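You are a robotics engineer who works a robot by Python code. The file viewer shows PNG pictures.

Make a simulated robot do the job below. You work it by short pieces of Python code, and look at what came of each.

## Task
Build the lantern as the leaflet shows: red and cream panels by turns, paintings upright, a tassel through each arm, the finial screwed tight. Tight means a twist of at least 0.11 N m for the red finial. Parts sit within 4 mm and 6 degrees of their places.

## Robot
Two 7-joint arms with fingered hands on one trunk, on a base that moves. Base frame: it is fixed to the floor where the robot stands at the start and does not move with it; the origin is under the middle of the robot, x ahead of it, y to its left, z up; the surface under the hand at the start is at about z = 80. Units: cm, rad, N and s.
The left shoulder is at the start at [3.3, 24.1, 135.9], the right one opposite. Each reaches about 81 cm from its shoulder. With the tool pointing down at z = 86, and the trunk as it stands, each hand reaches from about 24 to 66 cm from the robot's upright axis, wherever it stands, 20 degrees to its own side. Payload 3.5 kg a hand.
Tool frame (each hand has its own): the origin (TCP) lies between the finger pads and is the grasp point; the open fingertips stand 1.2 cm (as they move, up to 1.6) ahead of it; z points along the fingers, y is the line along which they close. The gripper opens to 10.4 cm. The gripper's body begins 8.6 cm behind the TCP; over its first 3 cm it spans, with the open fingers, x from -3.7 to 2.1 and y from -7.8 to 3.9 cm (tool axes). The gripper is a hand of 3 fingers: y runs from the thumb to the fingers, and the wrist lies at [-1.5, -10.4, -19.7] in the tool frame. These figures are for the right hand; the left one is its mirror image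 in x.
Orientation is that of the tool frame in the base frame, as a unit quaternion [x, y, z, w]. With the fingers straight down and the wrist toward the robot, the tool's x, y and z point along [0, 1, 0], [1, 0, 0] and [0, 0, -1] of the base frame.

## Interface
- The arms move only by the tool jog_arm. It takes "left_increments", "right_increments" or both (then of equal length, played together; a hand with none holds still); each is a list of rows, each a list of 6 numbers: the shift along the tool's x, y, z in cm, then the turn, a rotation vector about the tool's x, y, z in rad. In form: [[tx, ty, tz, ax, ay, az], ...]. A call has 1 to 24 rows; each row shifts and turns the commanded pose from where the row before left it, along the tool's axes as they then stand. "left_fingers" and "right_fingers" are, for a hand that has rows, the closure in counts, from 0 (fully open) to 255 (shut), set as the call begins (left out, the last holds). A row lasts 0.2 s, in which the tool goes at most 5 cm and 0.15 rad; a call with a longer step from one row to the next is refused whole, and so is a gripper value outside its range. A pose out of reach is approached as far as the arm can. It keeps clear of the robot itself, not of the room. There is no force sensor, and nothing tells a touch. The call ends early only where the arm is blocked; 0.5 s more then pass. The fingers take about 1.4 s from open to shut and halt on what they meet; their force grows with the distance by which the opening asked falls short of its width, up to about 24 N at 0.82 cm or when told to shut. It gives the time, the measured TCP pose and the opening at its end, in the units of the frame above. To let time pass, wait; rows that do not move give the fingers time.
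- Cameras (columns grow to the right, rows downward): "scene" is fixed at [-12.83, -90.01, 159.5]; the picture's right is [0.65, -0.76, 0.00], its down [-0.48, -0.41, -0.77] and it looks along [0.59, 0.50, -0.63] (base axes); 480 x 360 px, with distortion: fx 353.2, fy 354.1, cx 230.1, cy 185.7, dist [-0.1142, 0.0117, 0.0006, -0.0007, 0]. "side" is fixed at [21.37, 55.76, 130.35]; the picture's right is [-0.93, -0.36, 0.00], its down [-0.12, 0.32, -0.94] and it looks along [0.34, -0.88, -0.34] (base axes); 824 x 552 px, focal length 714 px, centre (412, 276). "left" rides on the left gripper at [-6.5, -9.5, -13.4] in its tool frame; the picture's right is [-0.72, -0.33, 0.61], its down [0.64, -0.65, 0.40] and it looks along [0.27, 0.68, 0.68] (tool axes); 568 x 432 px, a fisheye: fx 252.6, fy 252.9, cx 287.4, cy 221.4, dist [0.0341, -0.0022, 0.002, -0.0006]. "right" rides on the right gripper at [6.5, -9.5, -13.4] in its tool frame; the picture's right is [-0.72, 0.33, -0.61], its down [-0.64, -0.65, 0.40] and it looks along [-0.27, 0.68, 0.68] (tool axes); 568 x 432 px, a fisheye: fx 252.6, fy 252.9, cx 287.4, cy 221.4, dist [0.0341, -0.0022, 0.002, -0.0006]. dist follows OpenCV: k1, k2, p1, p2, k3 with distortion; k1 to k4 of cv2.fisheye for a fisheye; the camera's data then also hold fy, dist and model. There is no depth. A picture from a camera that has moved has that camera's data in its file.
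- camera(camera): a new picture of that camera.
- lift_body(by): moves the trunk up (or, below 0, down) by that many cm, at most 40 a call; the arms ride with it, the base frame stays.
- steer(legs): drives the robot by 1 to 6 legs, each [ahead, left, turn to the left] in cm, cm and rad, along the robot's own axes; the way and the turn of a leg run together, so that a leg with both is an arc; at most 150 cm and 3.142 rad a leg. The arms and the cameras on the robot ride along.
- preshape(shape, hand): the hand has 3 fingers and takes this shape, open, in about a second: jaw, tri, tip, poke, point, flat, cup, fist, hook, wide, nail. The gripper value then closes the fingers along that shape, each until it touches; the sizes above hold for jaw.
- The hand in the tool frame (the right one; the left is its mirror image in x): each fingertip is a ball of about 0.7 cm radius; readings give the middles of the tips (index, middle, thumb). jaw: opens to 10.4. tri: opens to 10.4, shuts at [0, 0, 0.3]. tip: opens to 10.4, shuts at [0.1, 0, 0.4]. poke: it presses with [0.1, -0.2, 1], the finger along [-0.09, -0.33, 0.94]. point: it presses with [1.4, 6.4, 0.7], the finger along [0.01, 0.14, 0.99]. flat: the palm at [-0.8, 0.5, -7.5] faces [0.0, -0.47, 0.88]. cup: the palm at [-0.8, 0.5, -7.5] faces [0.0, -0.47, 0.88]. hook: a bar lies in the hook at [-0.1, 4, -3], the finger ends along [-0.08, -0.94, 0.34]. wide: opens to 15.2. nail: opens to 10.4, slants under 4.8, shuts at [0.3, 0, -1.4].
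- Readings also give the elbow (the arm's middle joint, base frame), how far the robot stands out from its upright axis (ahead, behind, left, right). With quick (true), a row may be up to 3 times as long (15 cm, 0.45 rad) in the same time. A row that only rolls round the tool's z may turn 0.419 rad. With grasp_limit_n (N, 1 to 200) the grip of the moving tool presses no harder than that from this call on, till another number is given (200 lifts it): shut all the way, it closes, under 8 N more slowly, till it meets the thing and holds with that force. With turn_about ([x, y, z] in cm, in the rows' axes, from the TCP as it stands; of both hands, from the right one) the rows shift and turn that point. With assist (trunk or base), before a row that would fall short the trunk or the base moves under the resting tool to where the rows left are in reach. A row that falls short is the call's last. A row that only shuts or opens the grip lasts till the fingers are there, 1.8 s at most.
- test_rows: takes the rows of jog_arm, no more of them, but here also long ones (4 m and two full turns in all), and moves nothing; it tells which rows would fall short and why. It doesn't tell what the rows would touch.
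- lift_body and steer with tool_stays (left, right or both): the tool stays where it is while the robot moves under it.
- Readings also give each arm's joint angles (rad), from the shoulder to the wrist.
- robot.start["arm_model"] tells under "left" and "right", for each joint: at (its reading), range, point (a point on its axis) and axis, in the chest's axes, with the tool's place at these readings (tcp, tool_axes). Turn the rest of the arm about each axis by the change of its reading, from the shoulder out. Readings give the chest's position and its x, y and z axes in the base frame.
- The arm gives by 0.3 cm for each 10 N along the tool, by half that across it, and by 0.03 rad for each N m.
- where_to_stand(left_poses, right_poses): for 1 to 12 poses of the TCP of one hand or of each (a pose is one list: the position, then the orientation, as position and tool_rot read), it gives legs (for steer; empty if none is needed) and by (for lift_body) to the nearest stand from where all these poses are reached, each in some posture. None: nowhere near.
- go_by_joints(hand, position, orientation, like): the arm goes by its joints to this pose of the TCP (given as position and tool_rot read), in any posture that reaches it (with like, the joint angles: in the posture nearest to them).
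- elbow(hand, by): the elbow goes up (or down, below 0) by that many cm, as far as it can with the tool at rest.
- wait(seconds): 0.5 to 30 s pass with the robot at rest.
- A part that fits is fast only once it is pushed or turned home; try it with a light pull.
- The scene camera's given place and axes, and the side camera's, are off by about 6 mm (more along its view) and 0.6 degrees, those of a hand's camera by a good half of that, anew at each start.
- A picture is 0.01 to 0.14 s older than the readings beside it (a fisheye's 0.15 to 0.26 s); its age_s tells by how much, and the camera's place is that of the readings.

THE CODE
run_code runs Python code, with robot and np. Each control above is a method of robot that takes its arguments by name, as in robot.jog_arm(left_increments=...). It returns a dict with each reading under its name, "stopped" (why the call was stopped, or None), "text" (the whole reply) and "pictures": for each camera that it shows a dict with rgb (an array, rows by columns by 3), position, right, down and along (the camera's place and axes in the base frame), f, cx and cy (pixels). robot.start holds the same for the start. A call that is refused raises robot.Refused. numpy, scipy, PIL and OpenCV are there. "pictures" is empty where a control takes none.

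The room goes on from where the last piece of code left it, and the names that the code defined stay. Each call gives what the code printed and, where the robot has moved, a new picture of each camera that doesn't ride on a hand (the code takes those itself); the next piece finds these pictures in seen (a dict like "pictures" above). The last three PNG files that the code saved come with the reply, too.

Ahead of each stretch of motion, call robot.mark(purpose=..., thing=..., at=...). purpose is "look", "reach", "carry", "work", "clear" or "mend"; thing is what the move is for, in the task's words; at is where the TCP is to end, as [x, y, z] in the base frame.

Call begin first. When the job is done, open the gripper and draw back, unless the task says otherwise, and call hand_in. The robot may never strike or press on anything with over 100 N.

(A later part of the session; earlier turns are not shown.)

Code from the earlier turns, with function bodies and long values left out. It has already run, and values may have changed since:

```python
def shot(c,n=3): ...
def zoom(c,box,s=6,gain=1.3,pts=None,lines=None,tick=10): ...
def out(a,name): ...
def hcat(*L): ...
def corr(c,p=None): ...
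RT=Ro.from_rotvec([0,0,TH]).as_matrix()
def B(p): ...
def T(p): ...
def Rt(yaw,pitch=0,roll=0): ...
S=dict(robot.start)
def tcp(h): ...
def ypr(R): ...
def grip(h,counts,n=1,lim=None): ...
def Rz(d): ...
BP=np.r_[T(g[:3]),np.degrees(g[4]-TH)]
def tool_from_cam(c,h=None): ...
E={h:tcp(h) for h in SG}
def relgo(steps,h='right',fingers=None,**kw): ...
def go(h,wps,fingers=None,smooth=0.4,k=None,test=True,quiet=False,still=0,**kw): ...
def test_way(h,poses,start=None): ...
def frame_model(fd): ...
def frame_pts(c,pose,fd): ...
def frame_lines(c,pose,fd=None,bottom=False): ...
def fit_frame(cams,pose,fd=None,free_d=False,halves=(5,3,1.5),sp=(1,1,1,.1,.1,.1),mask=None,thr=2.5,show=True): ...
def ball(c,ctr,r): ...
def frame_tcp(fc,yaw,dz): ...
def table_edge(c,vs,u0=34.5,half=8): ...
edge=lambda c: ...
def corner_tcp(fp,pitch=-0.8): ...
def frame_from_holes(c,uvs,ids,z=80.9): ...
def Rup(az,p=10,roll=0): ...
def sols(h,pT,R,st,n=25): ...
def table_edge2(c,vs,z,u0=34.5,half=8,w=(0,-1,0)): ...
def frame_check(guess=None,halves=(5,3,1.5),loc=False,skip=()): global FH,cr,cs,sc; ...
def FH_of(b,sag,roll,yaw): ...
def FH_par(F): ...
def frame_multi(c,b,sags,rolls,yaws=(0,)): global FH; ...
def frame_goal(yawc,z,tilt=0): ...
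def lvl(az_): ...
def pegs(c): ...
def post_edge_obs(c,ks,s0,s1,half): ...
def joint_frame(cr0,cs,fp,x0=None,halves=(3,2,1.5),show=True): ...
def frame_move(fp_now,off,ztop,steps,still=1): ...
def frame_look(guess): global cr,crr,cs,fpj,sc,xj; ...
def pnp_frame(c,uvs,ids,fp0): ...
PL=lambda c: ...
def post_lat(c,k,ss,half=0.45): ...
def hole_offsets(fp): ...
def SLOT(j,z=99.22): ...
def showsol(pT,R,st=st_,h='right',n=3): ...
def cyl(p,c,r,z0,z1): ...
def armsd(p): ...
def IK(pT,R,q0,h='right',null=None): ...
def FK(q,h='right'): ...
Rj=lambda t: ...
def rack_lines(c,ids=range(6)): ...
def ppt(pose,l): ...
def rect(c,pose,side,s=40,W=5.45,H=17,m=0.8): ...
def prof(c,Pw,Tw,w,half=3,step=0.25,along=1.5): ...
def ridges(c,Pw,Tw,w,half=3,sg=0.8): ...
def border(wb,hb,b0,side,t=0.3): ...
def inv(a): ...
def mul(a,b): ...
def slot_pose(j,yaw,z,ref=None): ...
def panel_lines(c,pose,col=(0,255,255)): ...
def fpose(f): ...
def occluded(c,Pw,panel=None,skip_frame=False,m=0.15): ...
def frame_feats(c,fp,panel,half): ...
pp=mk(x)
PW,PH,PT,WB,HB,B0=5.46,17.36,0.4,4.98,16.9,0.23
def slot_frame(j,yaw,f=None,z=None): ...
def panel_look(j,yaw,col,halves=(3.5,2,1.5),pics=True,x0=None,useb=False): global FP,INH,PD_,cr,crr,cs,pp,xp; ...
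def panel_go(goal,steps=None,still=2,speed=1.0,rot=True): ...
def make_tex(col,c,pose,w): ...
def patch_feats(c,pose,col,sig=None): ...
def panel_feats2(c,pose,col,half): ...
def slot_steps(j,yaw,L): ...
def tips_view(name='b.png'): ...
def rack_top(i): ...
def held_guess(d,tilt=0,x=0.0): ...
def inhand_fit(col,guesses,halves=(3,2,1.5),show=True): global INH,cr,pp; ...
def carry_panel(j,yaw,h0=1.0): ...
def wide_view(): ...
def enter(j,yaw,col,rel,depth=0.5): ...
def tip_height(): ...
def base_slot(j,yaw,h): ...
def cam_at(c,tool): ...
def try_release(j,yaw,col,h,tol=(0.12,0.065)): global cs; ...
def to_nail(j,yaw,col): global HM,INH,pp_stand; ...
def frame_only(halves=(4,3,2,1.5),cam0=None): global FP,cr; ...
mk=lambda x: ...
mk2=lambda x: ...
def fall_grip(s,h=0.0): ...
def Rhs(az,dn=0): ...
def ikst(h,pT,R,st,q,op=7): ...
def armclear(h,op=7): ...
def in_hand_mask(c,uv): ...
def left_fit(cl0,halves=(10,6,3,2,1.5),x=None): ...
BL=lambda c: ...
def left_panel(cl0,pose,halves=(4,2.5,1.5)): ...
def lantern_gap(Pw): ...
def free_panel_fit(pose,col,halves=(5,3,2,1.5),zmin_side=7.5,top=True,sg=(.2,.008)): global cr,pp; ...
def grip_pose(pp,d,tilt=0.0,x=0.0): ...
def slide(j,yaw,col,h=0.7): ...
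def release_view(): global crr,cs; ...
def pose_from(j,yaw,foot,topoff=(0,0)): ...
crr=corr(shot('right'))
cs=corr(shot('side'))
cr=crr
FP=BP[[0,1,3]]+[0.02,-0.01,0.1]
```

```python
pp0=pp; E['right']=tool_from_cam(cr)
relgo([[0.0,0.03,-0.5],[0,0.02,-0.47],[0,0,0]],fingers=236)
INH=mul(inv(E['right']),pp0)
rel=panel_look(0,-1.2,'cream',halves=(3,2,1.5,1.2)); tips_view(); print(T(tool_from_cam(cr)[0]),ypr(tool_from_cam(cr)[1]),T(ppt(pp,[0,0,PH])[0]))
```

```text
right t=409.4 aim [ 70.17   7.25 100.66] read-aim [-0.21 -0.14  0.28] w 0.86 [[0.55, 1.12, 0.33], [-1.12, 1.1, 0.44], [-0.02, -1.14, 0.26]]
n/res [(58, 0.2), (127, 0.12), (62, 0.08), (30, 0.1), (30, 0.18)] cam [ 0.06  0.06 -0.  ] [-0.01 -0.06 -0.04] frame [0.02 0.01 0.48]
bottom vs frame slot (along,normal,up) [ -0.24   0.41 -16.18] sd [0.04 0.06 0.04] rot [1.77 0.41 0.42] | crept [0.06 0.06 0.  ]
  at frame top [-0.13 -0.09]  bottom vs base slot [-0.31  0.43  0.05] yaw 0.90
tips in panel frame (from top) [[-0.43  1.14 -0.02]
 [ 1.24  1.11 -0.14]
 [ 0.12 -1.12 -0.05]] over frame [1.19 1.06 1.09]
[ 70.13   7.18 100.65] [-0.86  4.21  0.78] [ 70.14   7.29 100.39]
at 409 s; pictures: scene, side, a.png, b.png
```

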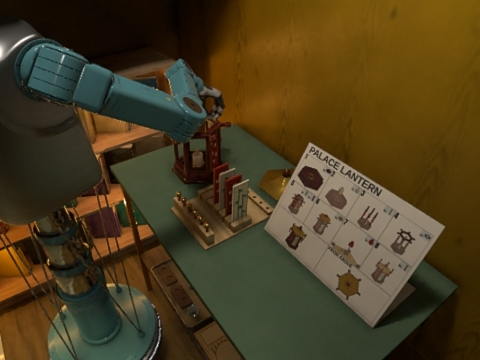

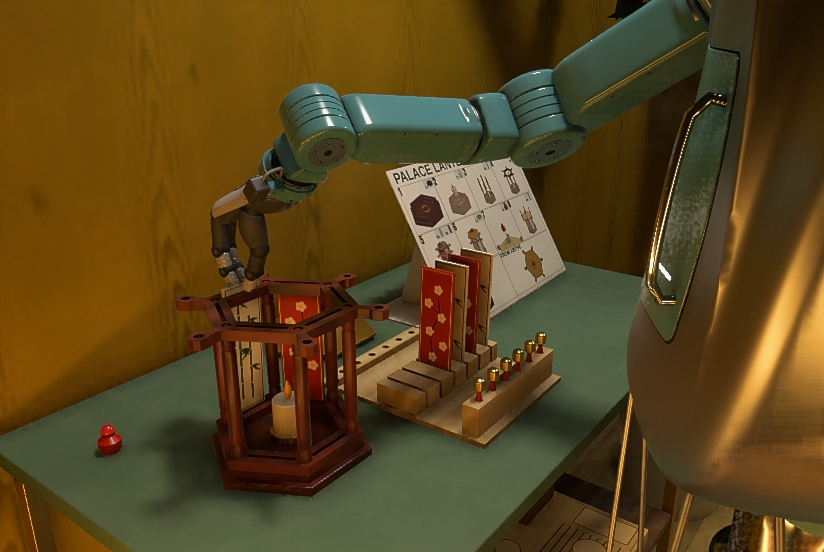

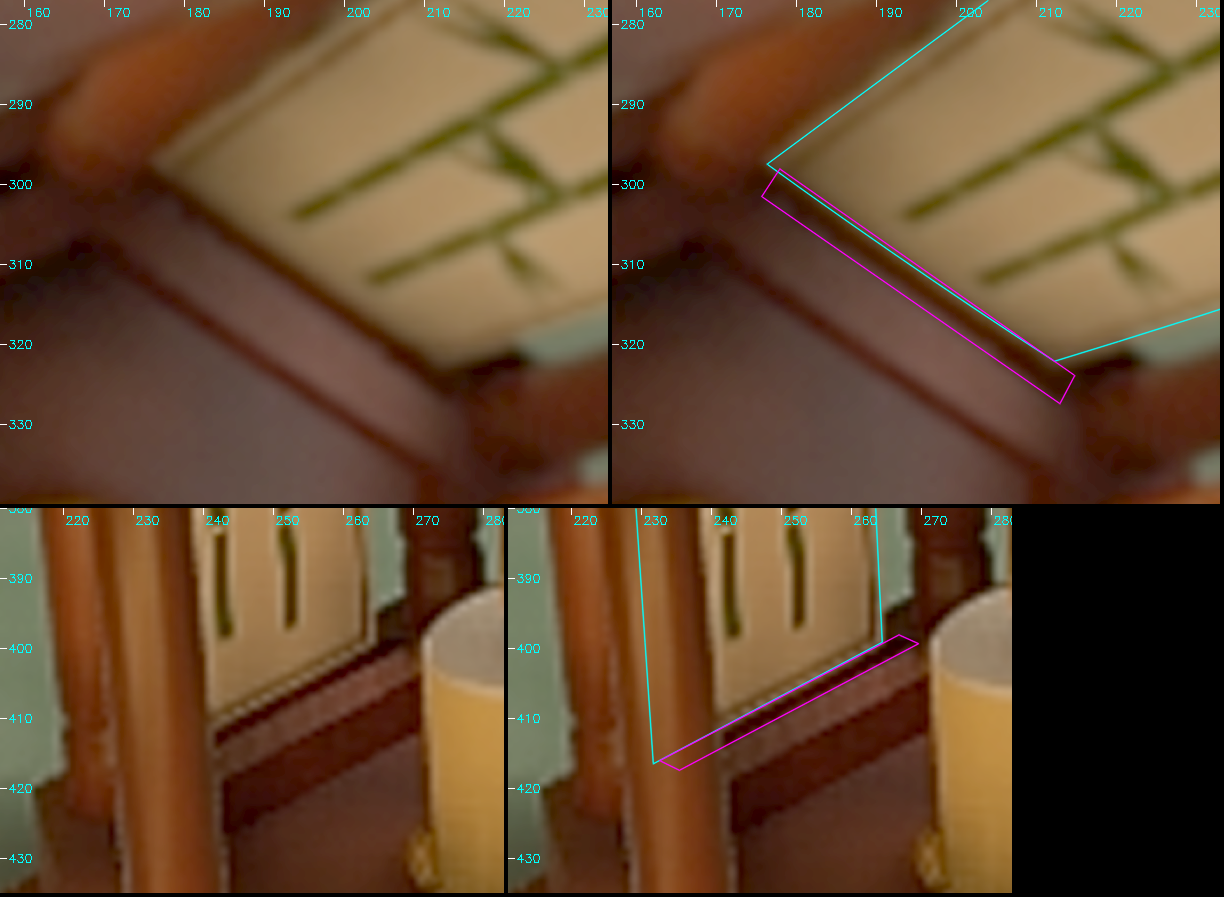

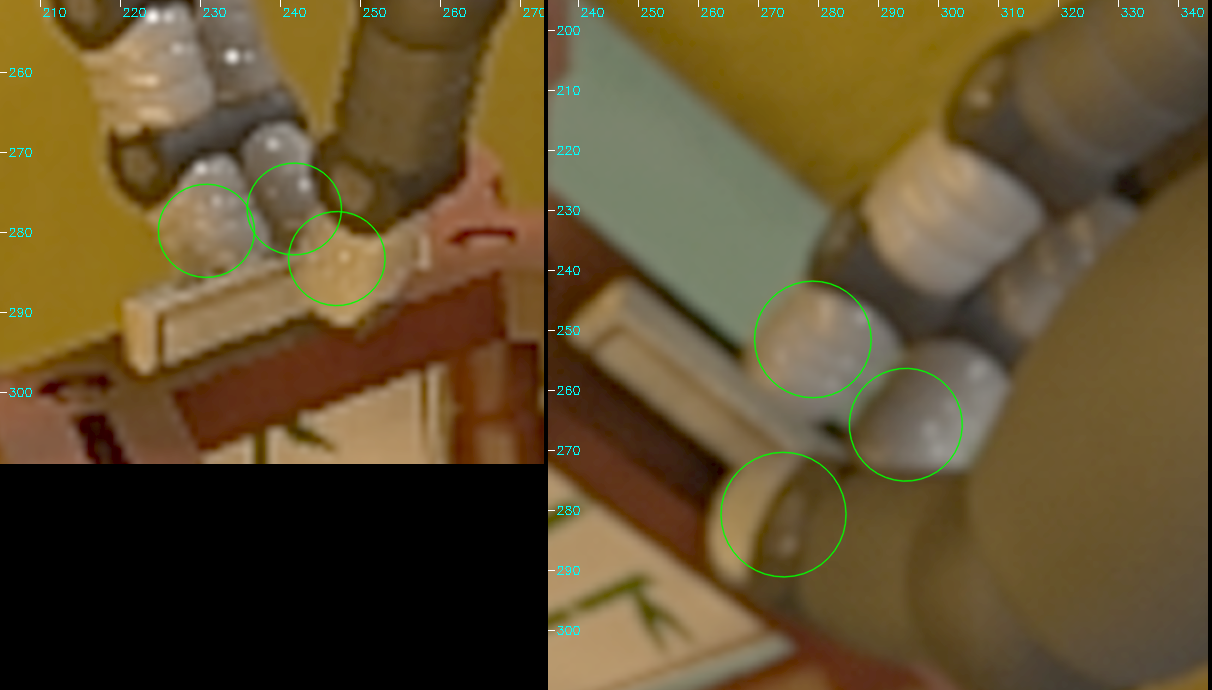

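```python
E['right']=tool_from_cam(cr)
grip('right',249,n=2)
def look_multi(j,yaw,col,feet,top=(0,0),show=True):
    """fit the panel from several foot guesses, keep the best"""
    global INH,FP,pp,cr
    import io,contextlib,re
    E0=E['right']; F0=FP.copy(); res=[]
    for g in feet:
        E['right']=E0; FP=F0.copy(); INH=mul(inv(E0),pose_from(j,yaw,g,top)); buf=io.StringIO()
        with contextlib.redirect_stdout(buf): panel_look(j,yaw,col,halves=(3,2,1.5,1.2),pics=False)
        t=buf.getvalue(); nr=eval(re.search(r'n/res (\[.*?\]) cam',t).group(1)); sc=sum(n/(1+(r/0.3)**2) for n,r in nr)
        rb=mul(inv(base_slot(j,yaw,0)),pp)[0]; res.append((sc-(40 if rb[2]<-0.1 and abs(rb[1])>0.2 else 0),pp,cr,FP.copy())); print('  guess',g,'->',rb,'score %.0f'%sc)
    sc,p_,c_,F_=max(res,key=lambda r:r[0]); E['right']=tool_from_cam(c_); INH=mul(inv(E['right']),p_); FP=F_
    return panel_look(j,yaw,col,halves=(1.5,1.2))
try:
    rel=look_multi(0,-1.2,'cream',[[-0.3,0.4,0.05],[-0.3,-0.2,0.05],[-0.3,-0.8,0.05],[-0.3,0.9,0.05]],(-0.1,-0.05))
    tips_view(); print(T(tool_from_cam(cr)[0]),ypr(tool_from_cam(cr)[1]),T(ppt(pp,[0,0,PH])[0]))
except Exception as e:
    import traceback; traceback.print_exc()
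```

```text
right t=410.7 width 0.46 [[0.61, 0.77, 0.28], [-1.15, 0.88, 0.24], [0.01, -0.61, 0.21]]
  guess [-0.3, 0.4, 0.05] -> [-0.04 -0.06  0.02] score 273
  guess [-0.3, -0.2, 0.05] -> [-0.04 -0.07  0.02] score 276
  guess [-0.3, -0.8, 0.05] -> [-0.04 -0.06  0.02] score 275
  guess [-0.3, 0.9, 0.05] -> [-0.66  0.45  0.85] score 188
n/res [(55, 0.21), (131, 0.12), (62, 0.05), (40, 0.09), (24, 0.14)] cam [-0.01 -0.   -0.01] [-0.01  0.05  0.01] frame [-0.06 -0.04  0.37]
bottom vs frame slot (along,normal,up) [ -0.03  -0.   -16.21] sd [0.04 0.06 0.04] rot [ 0.1  -0.29  1.25] | crept [ 0.   -0.    0.01]
  at frame top [-0.11 -0.03]  bottom vs base slot [-0.03 -0.06  0.02] yaw 1.62
tips in panel frame (from top) [[-0.55  0.78  0.14]
 [ 1.22  0.85  0.16]
 [ 0.02 -0.61  0.1 ]] over frame [1.29 1.31 1.24]
[ 70.13   7.18 100.72] [-0.96  4.39  0.73] [ 70.15   7.22 100.37]
at 411 s; pictures: scene, side, a.png, b.png
```

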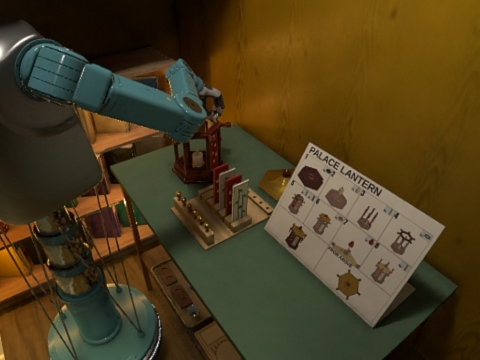

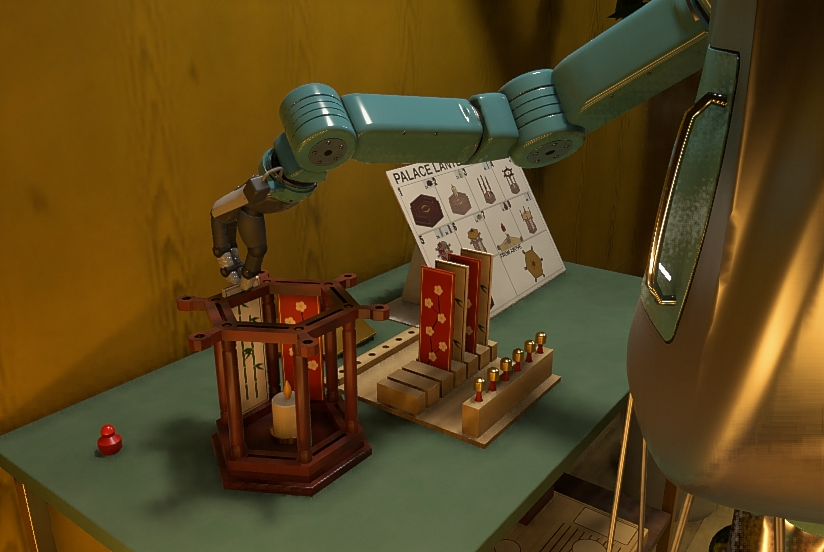

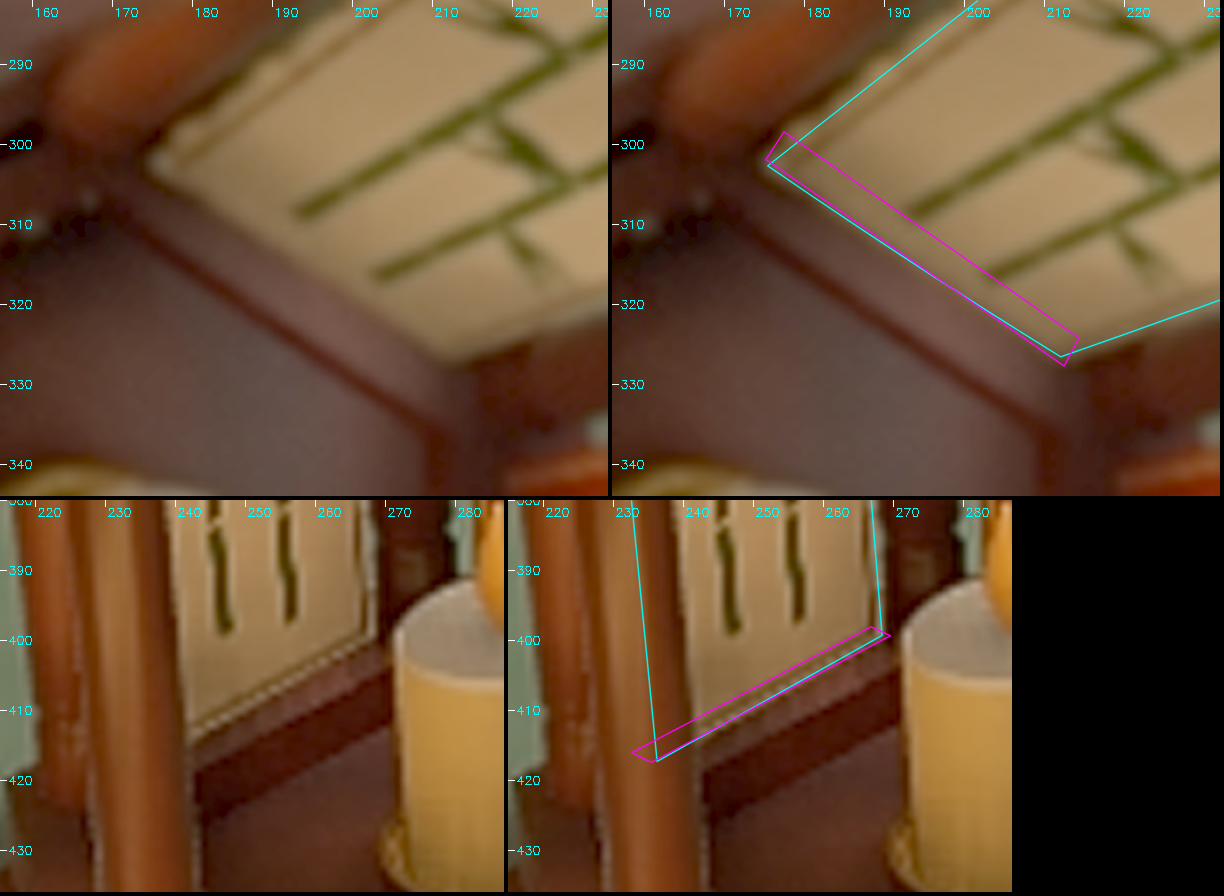

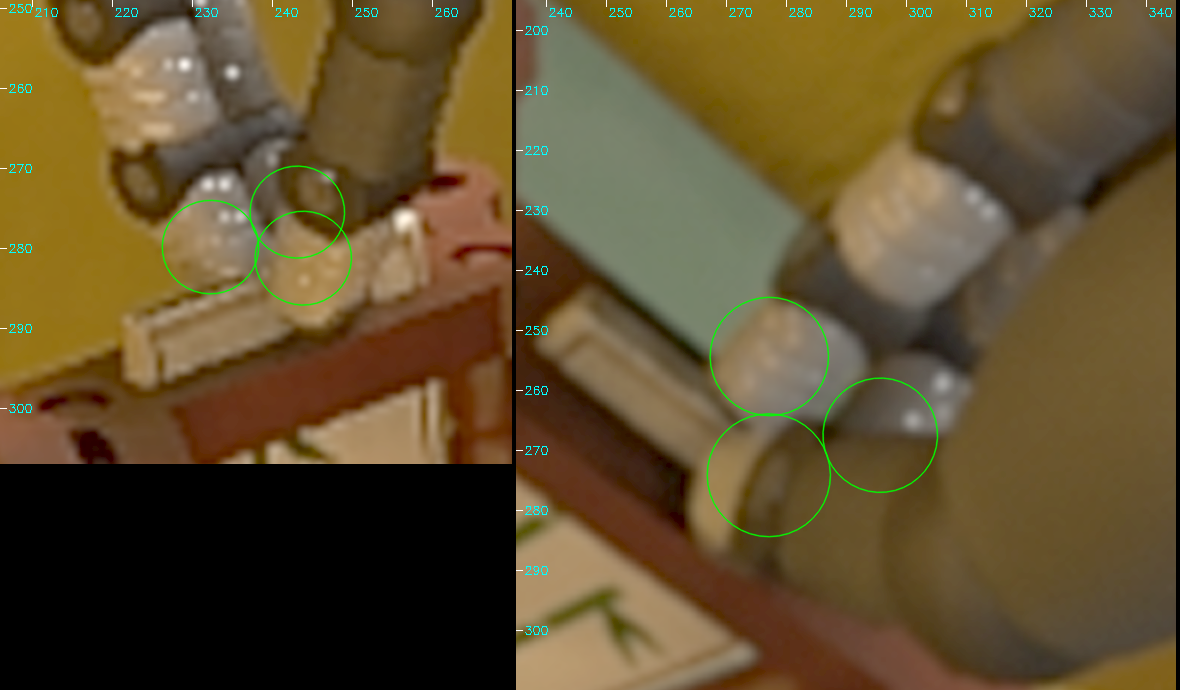

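```python
tv=tool_from_cam(cr); E['right']=tv
# command from the old aim (the hand gave 0.07 upward under the pinch)
Rn=RT@Rz(-1.4)@RT.T@tv[1]
go('right',[(T(tv[0])+[0.03,0,0.0],Rn,1.0,0.02),(T(tv[0])+[0.03,0,-0.1],Rn,0.1)],smooth=0.2,still=2,k=0)
rel=look_multi(0,-1.2,'cream',[[0,0,0],[0,-0.4,0.05],[0,0.4,0.05]],(-0.1,-0.0))
tips_view(); print(T(tool_from_cam(cr)[0]),ypr(tool_from_cam(cr)[1]),T(ppt(pp,[0,0,PH])[0]))
```

```text
right t=412.4 aim [ 70.16   7.18 100.62] read-aim [-0.29 -0.11  0.25] [-0.01  0.15  0.3 ] w 0.61 q [ 0.94  0.33 -1.05  1.38  0.23 -1.41  1.25] elb [ 45.63 -19.26 118.65]
  guess [0, 0, 0] -> [-0.06 -0.12  0.02] score 261
  guess [0, -0.4, 0.05] -> [-0.06 -0.12  0.02] score 265
  guess [0, 0.4, 0.05] -> [-0.05 -0.12  0.01] score 270
n/res [(49, 0.22), (130, 0.11), (62, 0.06), (42, 0.09), (23, 0.08)] cam [ 0.02 -0.01  0.  ] [-0.02 -0.05  0.01] frame [ 0.03 -0.02  0.18]
bottom vs frame slot (along,normal,up) [ -0.06  -0.15 -16.21] sd [0.04 0.06 0.04] rot [-0.35 -0.15  0.52] | crept [-0. -0. -0.]
  at frame top [-0.11 -0.05]  bottom vs base slot [-0.06 -0.13  0.02] yaw 0.70
tips in panel frame (from top) [[-0.51  0.79  0.11]
 [ 1.25  0.85  0.13]
 [ 0.08 -0.65  0.06]] over frame [1.25 1.28 1.21]
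[ 70.21   7.13 100.68] [-2.12  4.36  0.8 ] [ 70.22   7.21 100.36]
at 412 s; pictures: scene, side, a.png, b.png
```

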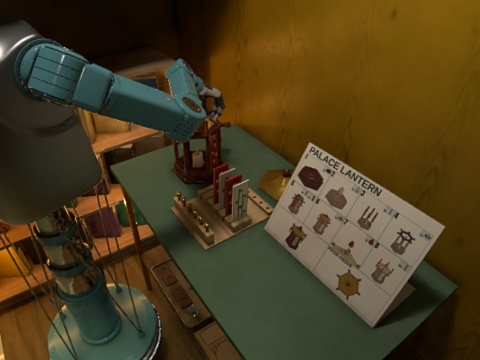

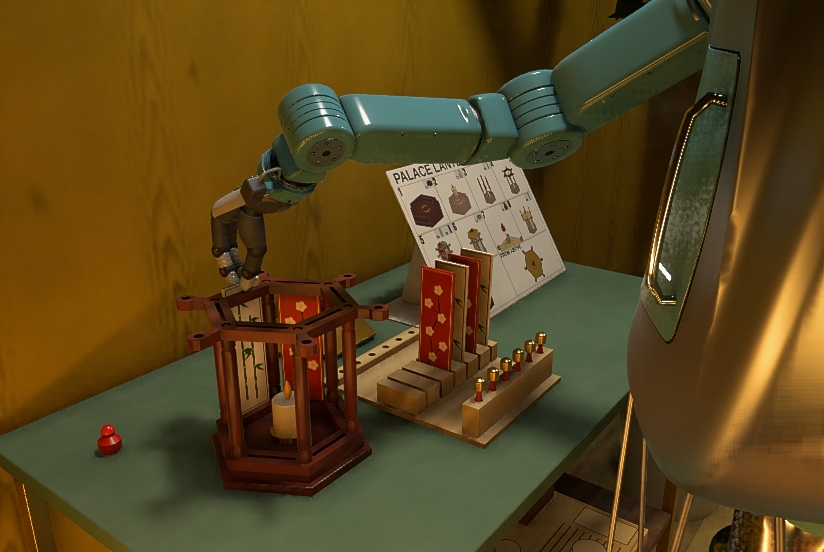

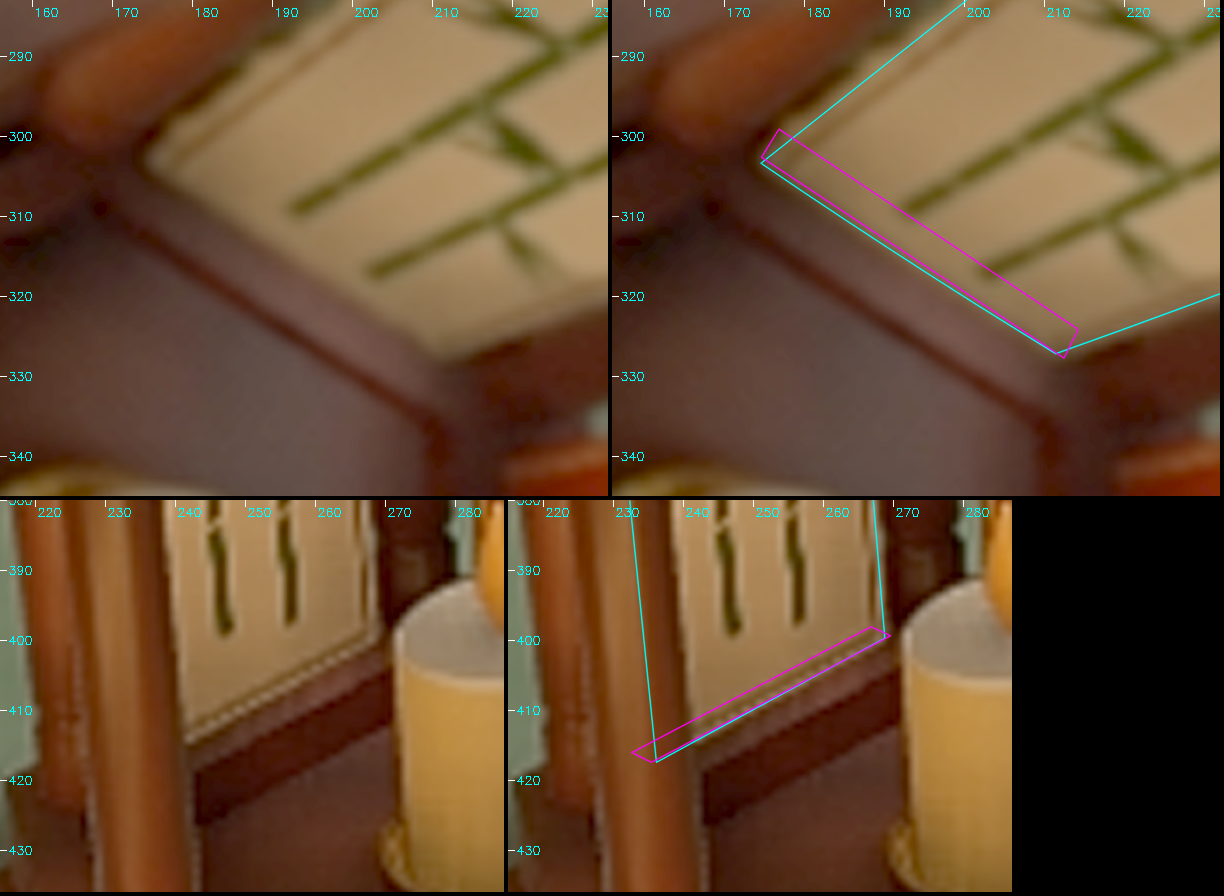

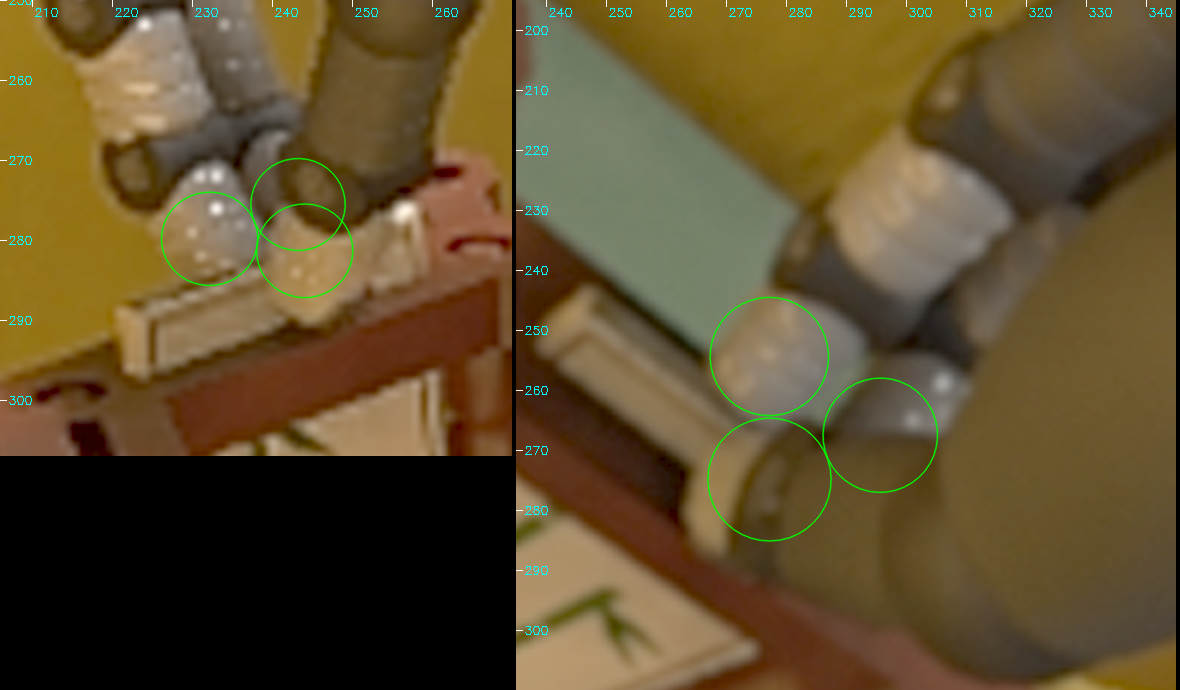

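```python
p,R=E['right']; y_=ypr(R)
go('right',[(T(p)+[0,0,-0.05],Rt(y_[0]-0.3,y_[1]+1.0,y_[2]),1.0,0.008)],smooth=0.2,still=1,k=0)
rel=look_multi(0,-1.2,'cream',[[0,0,-0.1],[0,-0.2,0.03],[0,0.3,0.05]],(-0.1,-0.0))
tips_view(); print(T(tool_from_cam(cr)[0]),ypr(tool_from_cam(cr)[1]),T(ppt(pp,[0,0,PH])[0]))
```

```text
right t=413.9 aim [ 70.2    7.13 100.63] read-aim [-0.36 -0.09  0.24] [-0.08 -0.06 -0.48] w 0.48 q [ 0.93  0.33 -1.06  1.39  0.2  -1.41  1.27] elb [ 44.82 -19.46 118.31]
  guess [0, 0, -0.1] -> [-0.02 -0.07 -0.03] score 270
  guess [0, -0.2, 0.03] -> [ 0.02 -0.03 -0.05] score 269
  guess [0, 0.3, 0.05] -> [-0.06 -0.11 -0.  ] score 270
n/res [(47, 0.2), (130, 0.12), (69, 0.05), (42, 0.07), (20, 0.1)] cam [-0.06  0.02 -0.01] [ 0.07  0.2  -0.03] frame [ 0.02 -0.02  0.02]
bottom vs frame slot (along,normal,up) [  0.01  -0.04 -16.29] sd [0.05 0.06 0.04] rot [-0.16 -0.21  0.21] | crept [-0.   -0.    0.03]
  at frame top [-0.05  0.01]  bottom vs base slot [ 0.03 -0.02 -0.05] yaw 0.23
tips in panel frame (from top) [[-0.54  0.75  0.15]
 [ 1.22  0.8   0.18]
 [ 0.02 -0.59  0.1 ]] over frame [1.22 1.26 1.17]
[ 70.21   7.1  100.64] [-2.86  5.78  0.49] [ 70.27   7.14 100.29]
at 414 s; pictures: scene, side, a.png, b.png
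```

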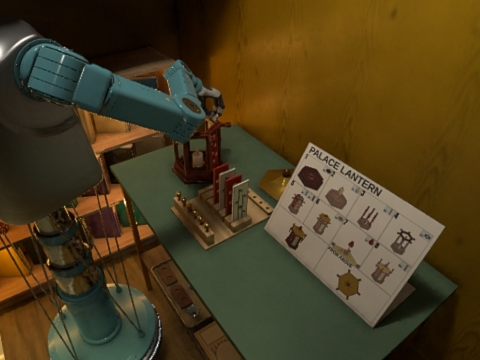

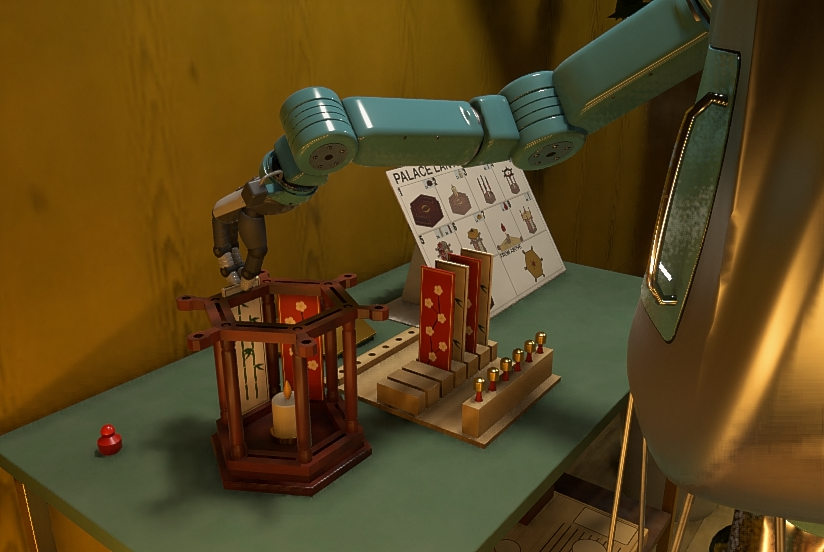

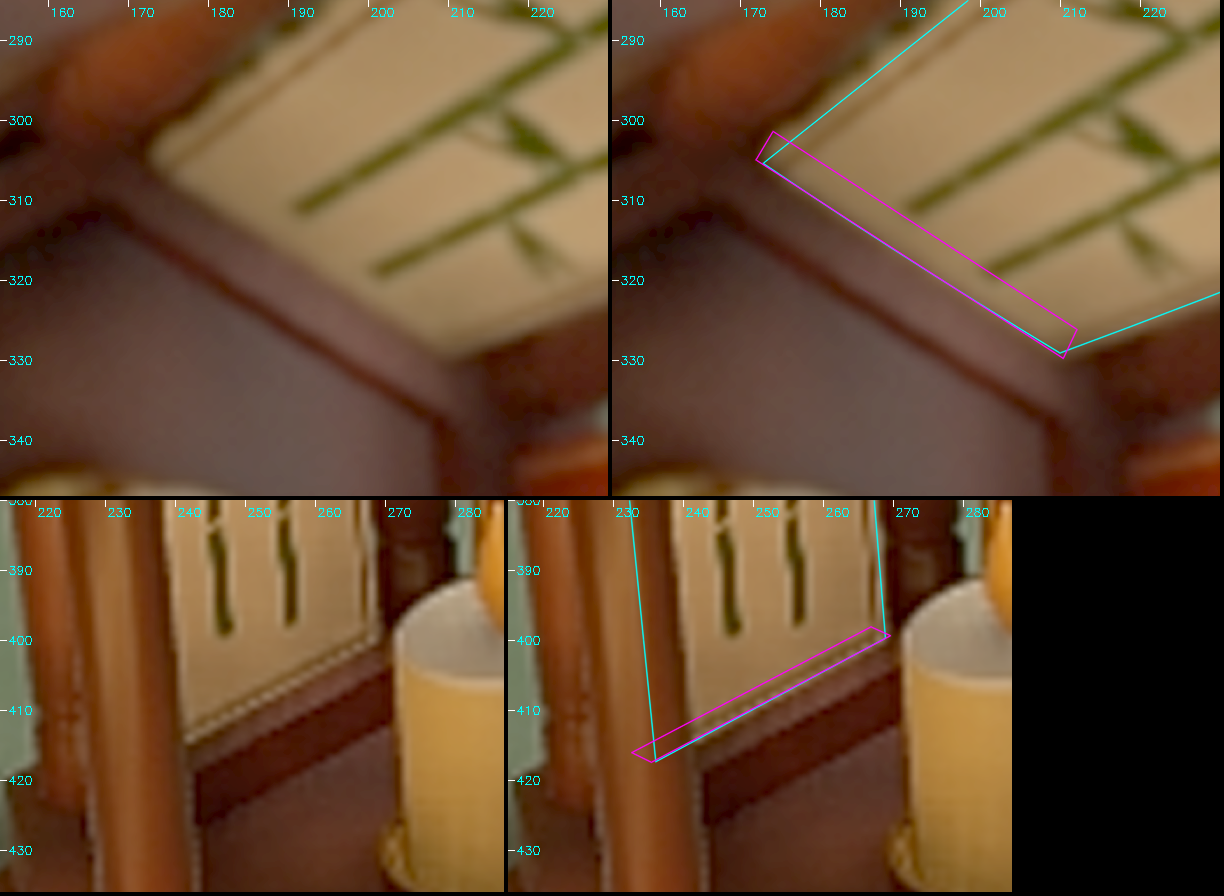

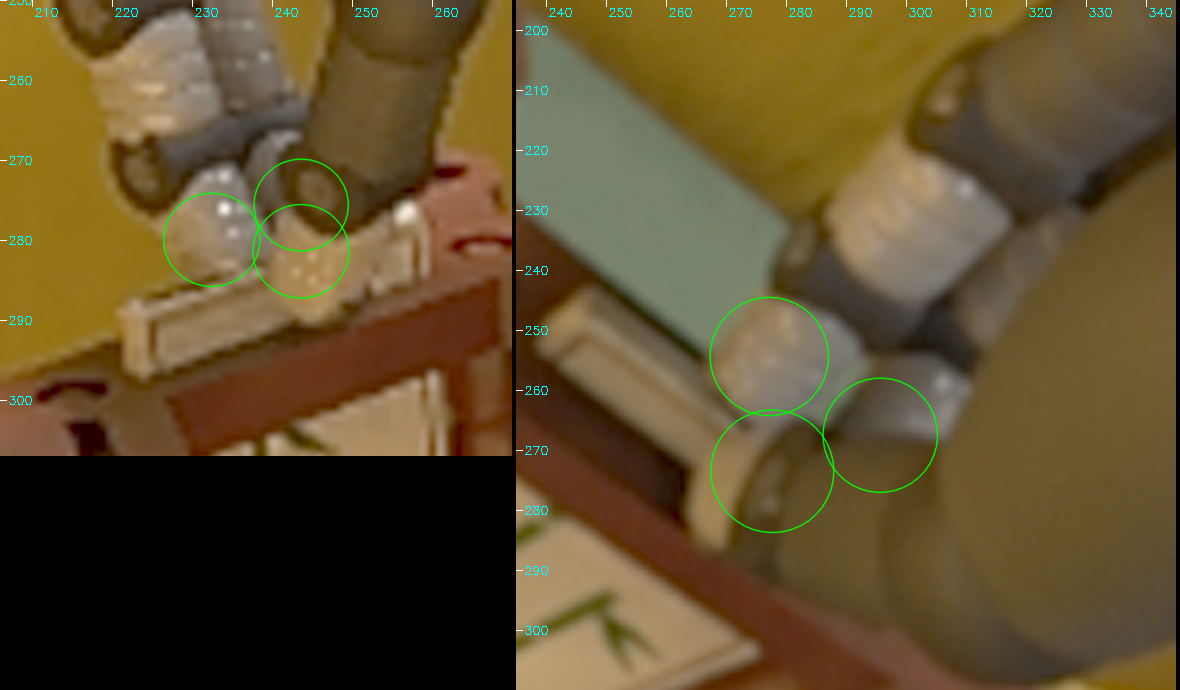

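```python
release_view()
```

```text
right t=415.0 width 1.1 [[0.63, 1.04, 0.32], [-1.12, 1.04, 0.41], [-0.06, -0.68, 0.11]]
at 415 s; pictures: scene, side, c.png
```

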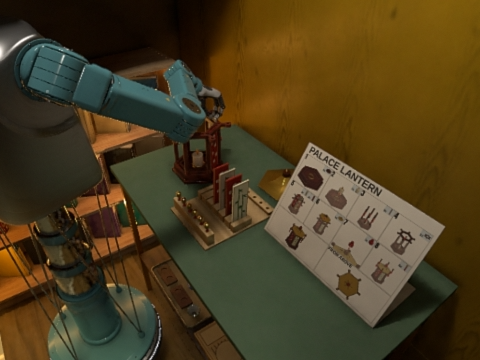

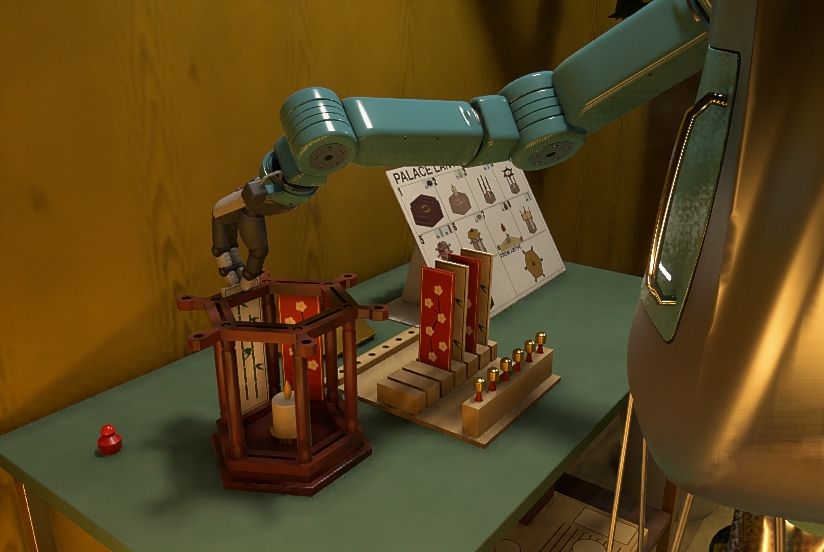

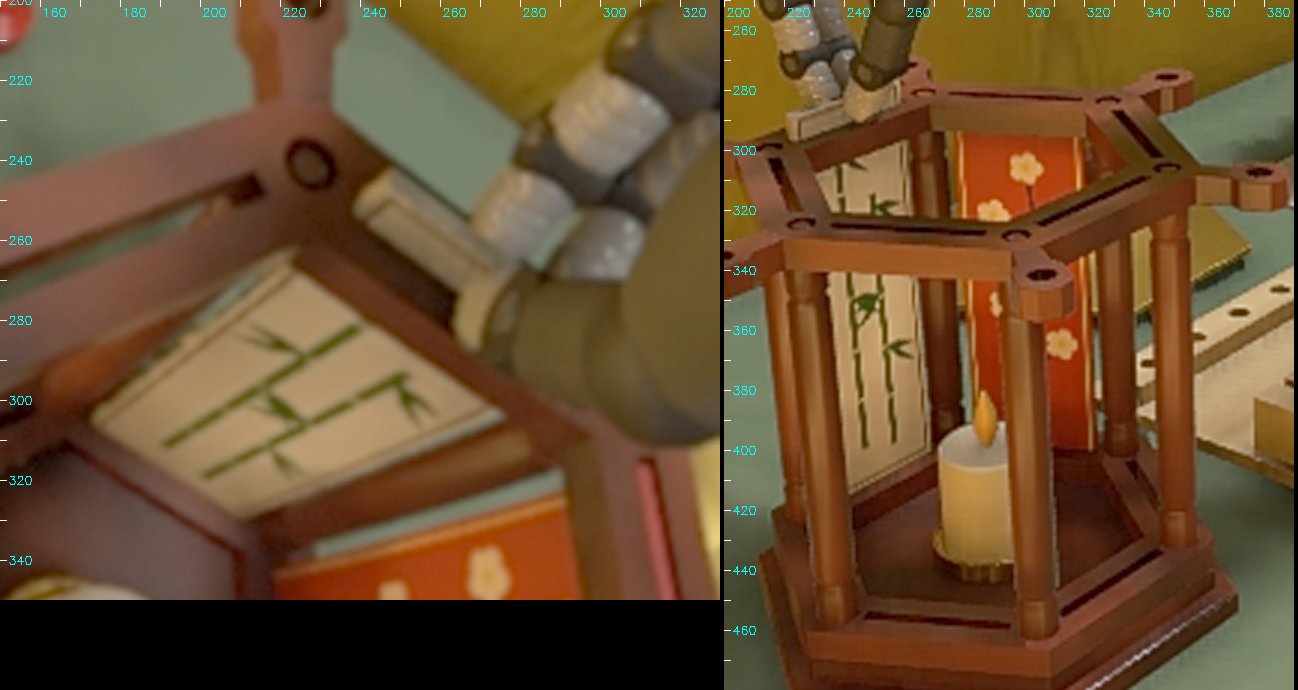

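```python
E['right']=tool_from_cam(cr)
rel=look_multi(0,-1.2,'cream',[[0,-0.15,0.03],[0,0.1,0.03]],(-0.1,-0.0))
tips_view(); print(T(tool_from_cam(cr)[0]),ypr(tool_from_cam(cr)[1]),T(ppt(pp,[0,0,PH])[0]),S['right_fingertips'])
```

```text
guess [0, -0.15, 0.03] -> [ 0.01 -0.01 -0.04] score 269
  guess [0, 0.1, 0.03] -> [ 0.01 -0.03 -0.03] score 271
n/res [(48, 0.15), (130, 0.1), (62, 0.07), (42, 0.04), (20, 0.15)] cam [-0.06  0.02 -0.  ] [ 0.05  0.19 -0.  ] frame [ 0.01 -0.02 -0.01]
bottom vs frame slot (along,normal,up) [  0.02   0.01 -16.29] sd [0.05 0.07 0.04] rot [-0.45 -0.21  0.36] | crept [-0.   -0.    0.02]
  at frame top [-0.04  0.14]  bottom vs base slot [ 0.05  0.02 -0.06] yaw 0.35
tips in panel frame (from top) [[-0.56  0.92  0.13]
 [ 1.19  0.87  0.02]
 [ 0.07 -0.83  0.14]] over frame [1.19 1.09 1.22]
[ 70.23   7.09 100.62] [-2.93  5.87  0.44] [ 70.4    7.12 100.29] [[0.63, 1.04, 0.32], [-1.12, 1.04, 0.41], [-0.06, -0.68, 0.11]]
at 415 s; pictures: a.png, b.png
```

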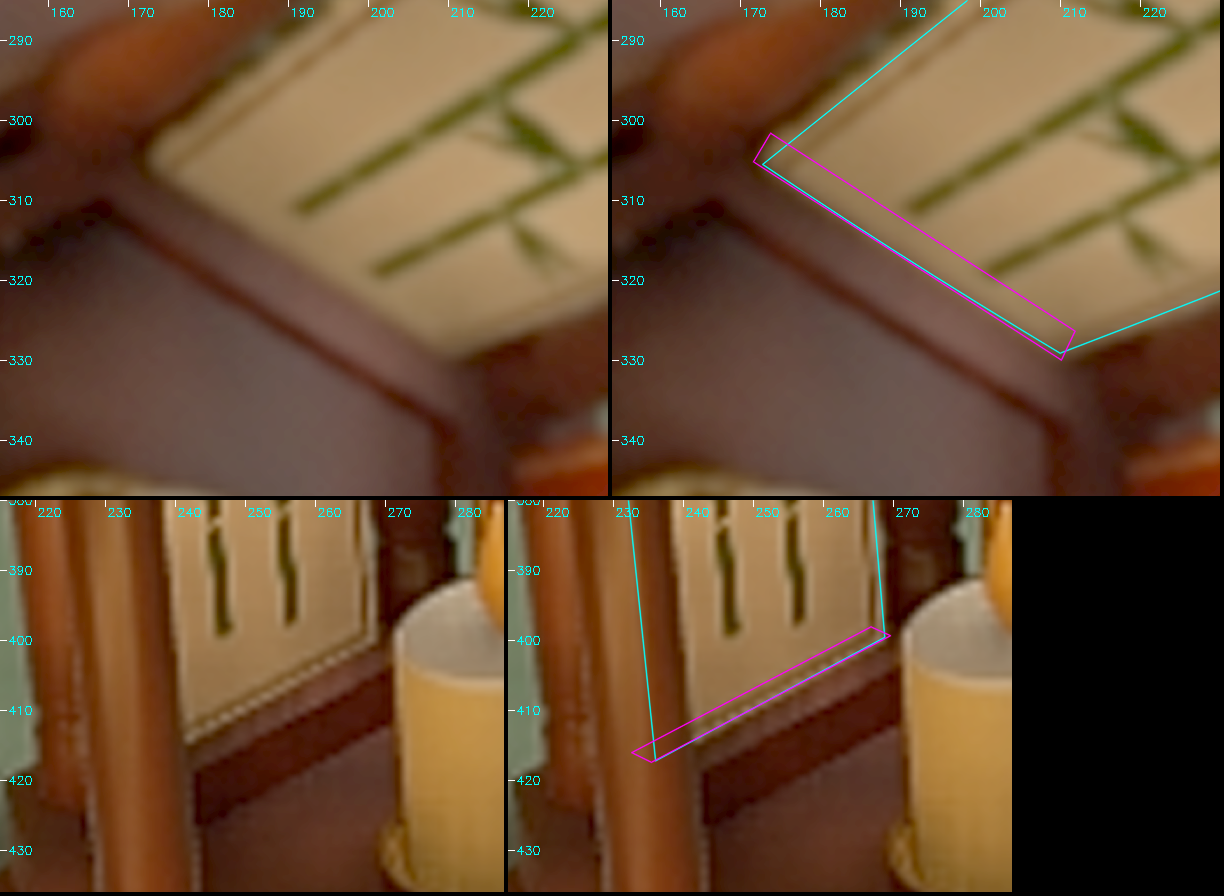

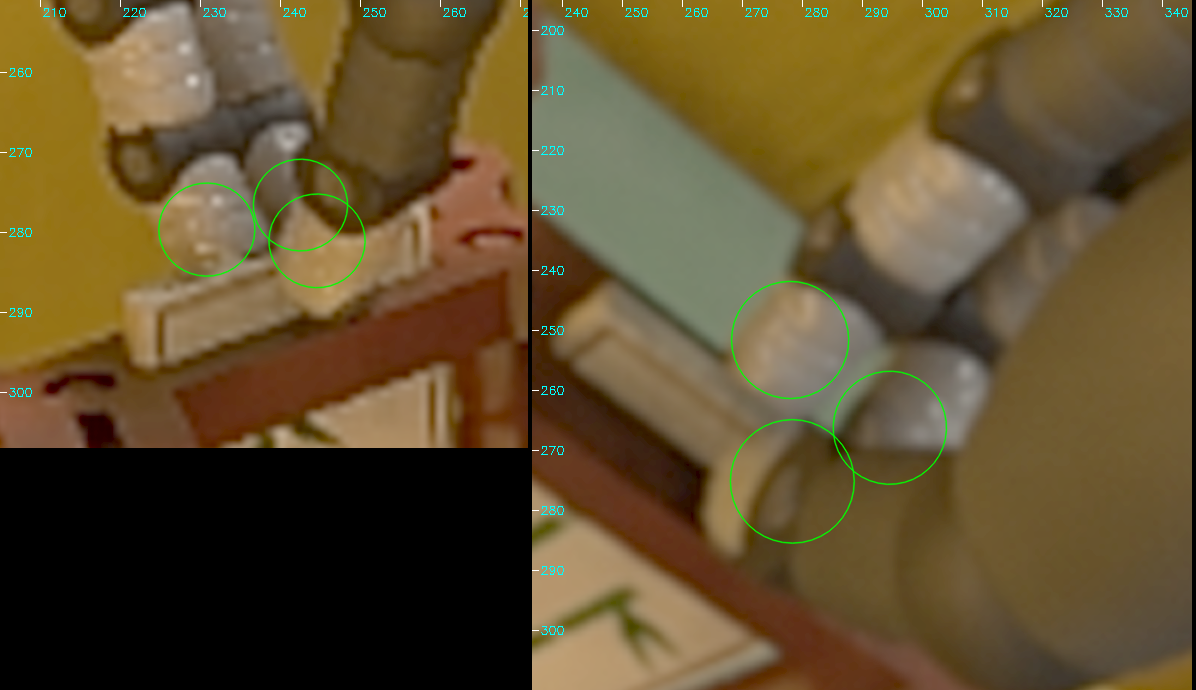

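```python
cs_prev=cs
E['right']=tool_from_cam(cr)
relgo([[0.03,0,0.15],[0,0,0]])
grip('right',248,n=2)
crr=corr(shot('right')); cs=corr(shot('side'))
rel=look_multi(0,-1.2,'cream',[[0,-0.1,0.03],[0,0.4,0.03],[0,0.9,0.03],[0,0,-1.26]],(-0.05,0.0))
tips_view(); print(T(tool_from_cam(cr)[0]),ypr(tool_from_cam(cr)[1]),T(ppt(pp,[0,0,PH])[0]),S['right_fingertips'])
out(hcat(zoom(cs_prev,(225,380,285,430),8,1.8),zoom(cs,(225,380,285,430),8,1.8)),'c.png')
```

```text
right t=415.9 aim [ 70.26   7.09 100.77] read-aim [-0.38  0.03 -0.15] w 0.99 [[0.57, 0.96, 0.29], [-1.12, 0.96, 0.29], [-0.06, -0.68, 0.11]]
right t=417.0 width 0.59 [[0.64, 0.77, 0.36], [-1.14, 0.73, 0.23], [0.15, -0.6, 0.05]]
  guess [0, -0.1, 0.03] -> [ 0.02 -0.08 -0.06] score 275
  guess [0, 0.4, 0.03] -> [ 0.03 -0.06 -0.06] score 276
  guess [0, 0.9, 0.03] -> [ 0.04 -0.05 -0.07] score 278
  guess [0, 0, -1.26] -> [-0.07 -0.15 -0.15] score 254
n/res [(49, 0.21), (130, 0.09), (65, 0.06), (42, 0.12), (18, 0.17)] cam [-0.04 -0.01  0.03] [-0.03  0.14  0.  ] frame [-0.02 -0.01 -0.04]
bottom vs frame slot (along,normal,up) [  0.07   0.01 -16.33] sd [0.06 0.07 0.05] rot [-0.37 -0.27 -1.31] | crept [ 0.   -0.    0.01]
  at frame top [-0.01  0.12]  bottom vs base slot [ 0.08 -0.01 -0.1 ] yaw -1.35
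tips in panel frame (from top) [[-0.62  0.68  0.1 ]
 [ 1.16  0.62  0.21]
 [-0.14 -0.72  0.25]] over frame [1.12 1.24 1.28]
[ 70.22   7.09 100.61] [-2.94  6.06  0.2 ] [ 70.35   7.1  100.25] [[0.64, 0.77, 0.36], [-1.14, 0.73, 0.23], [0.15, -0.6, 0.05]]
at 417 s; pictures: scene, side, a.png, b.png, c.png
```

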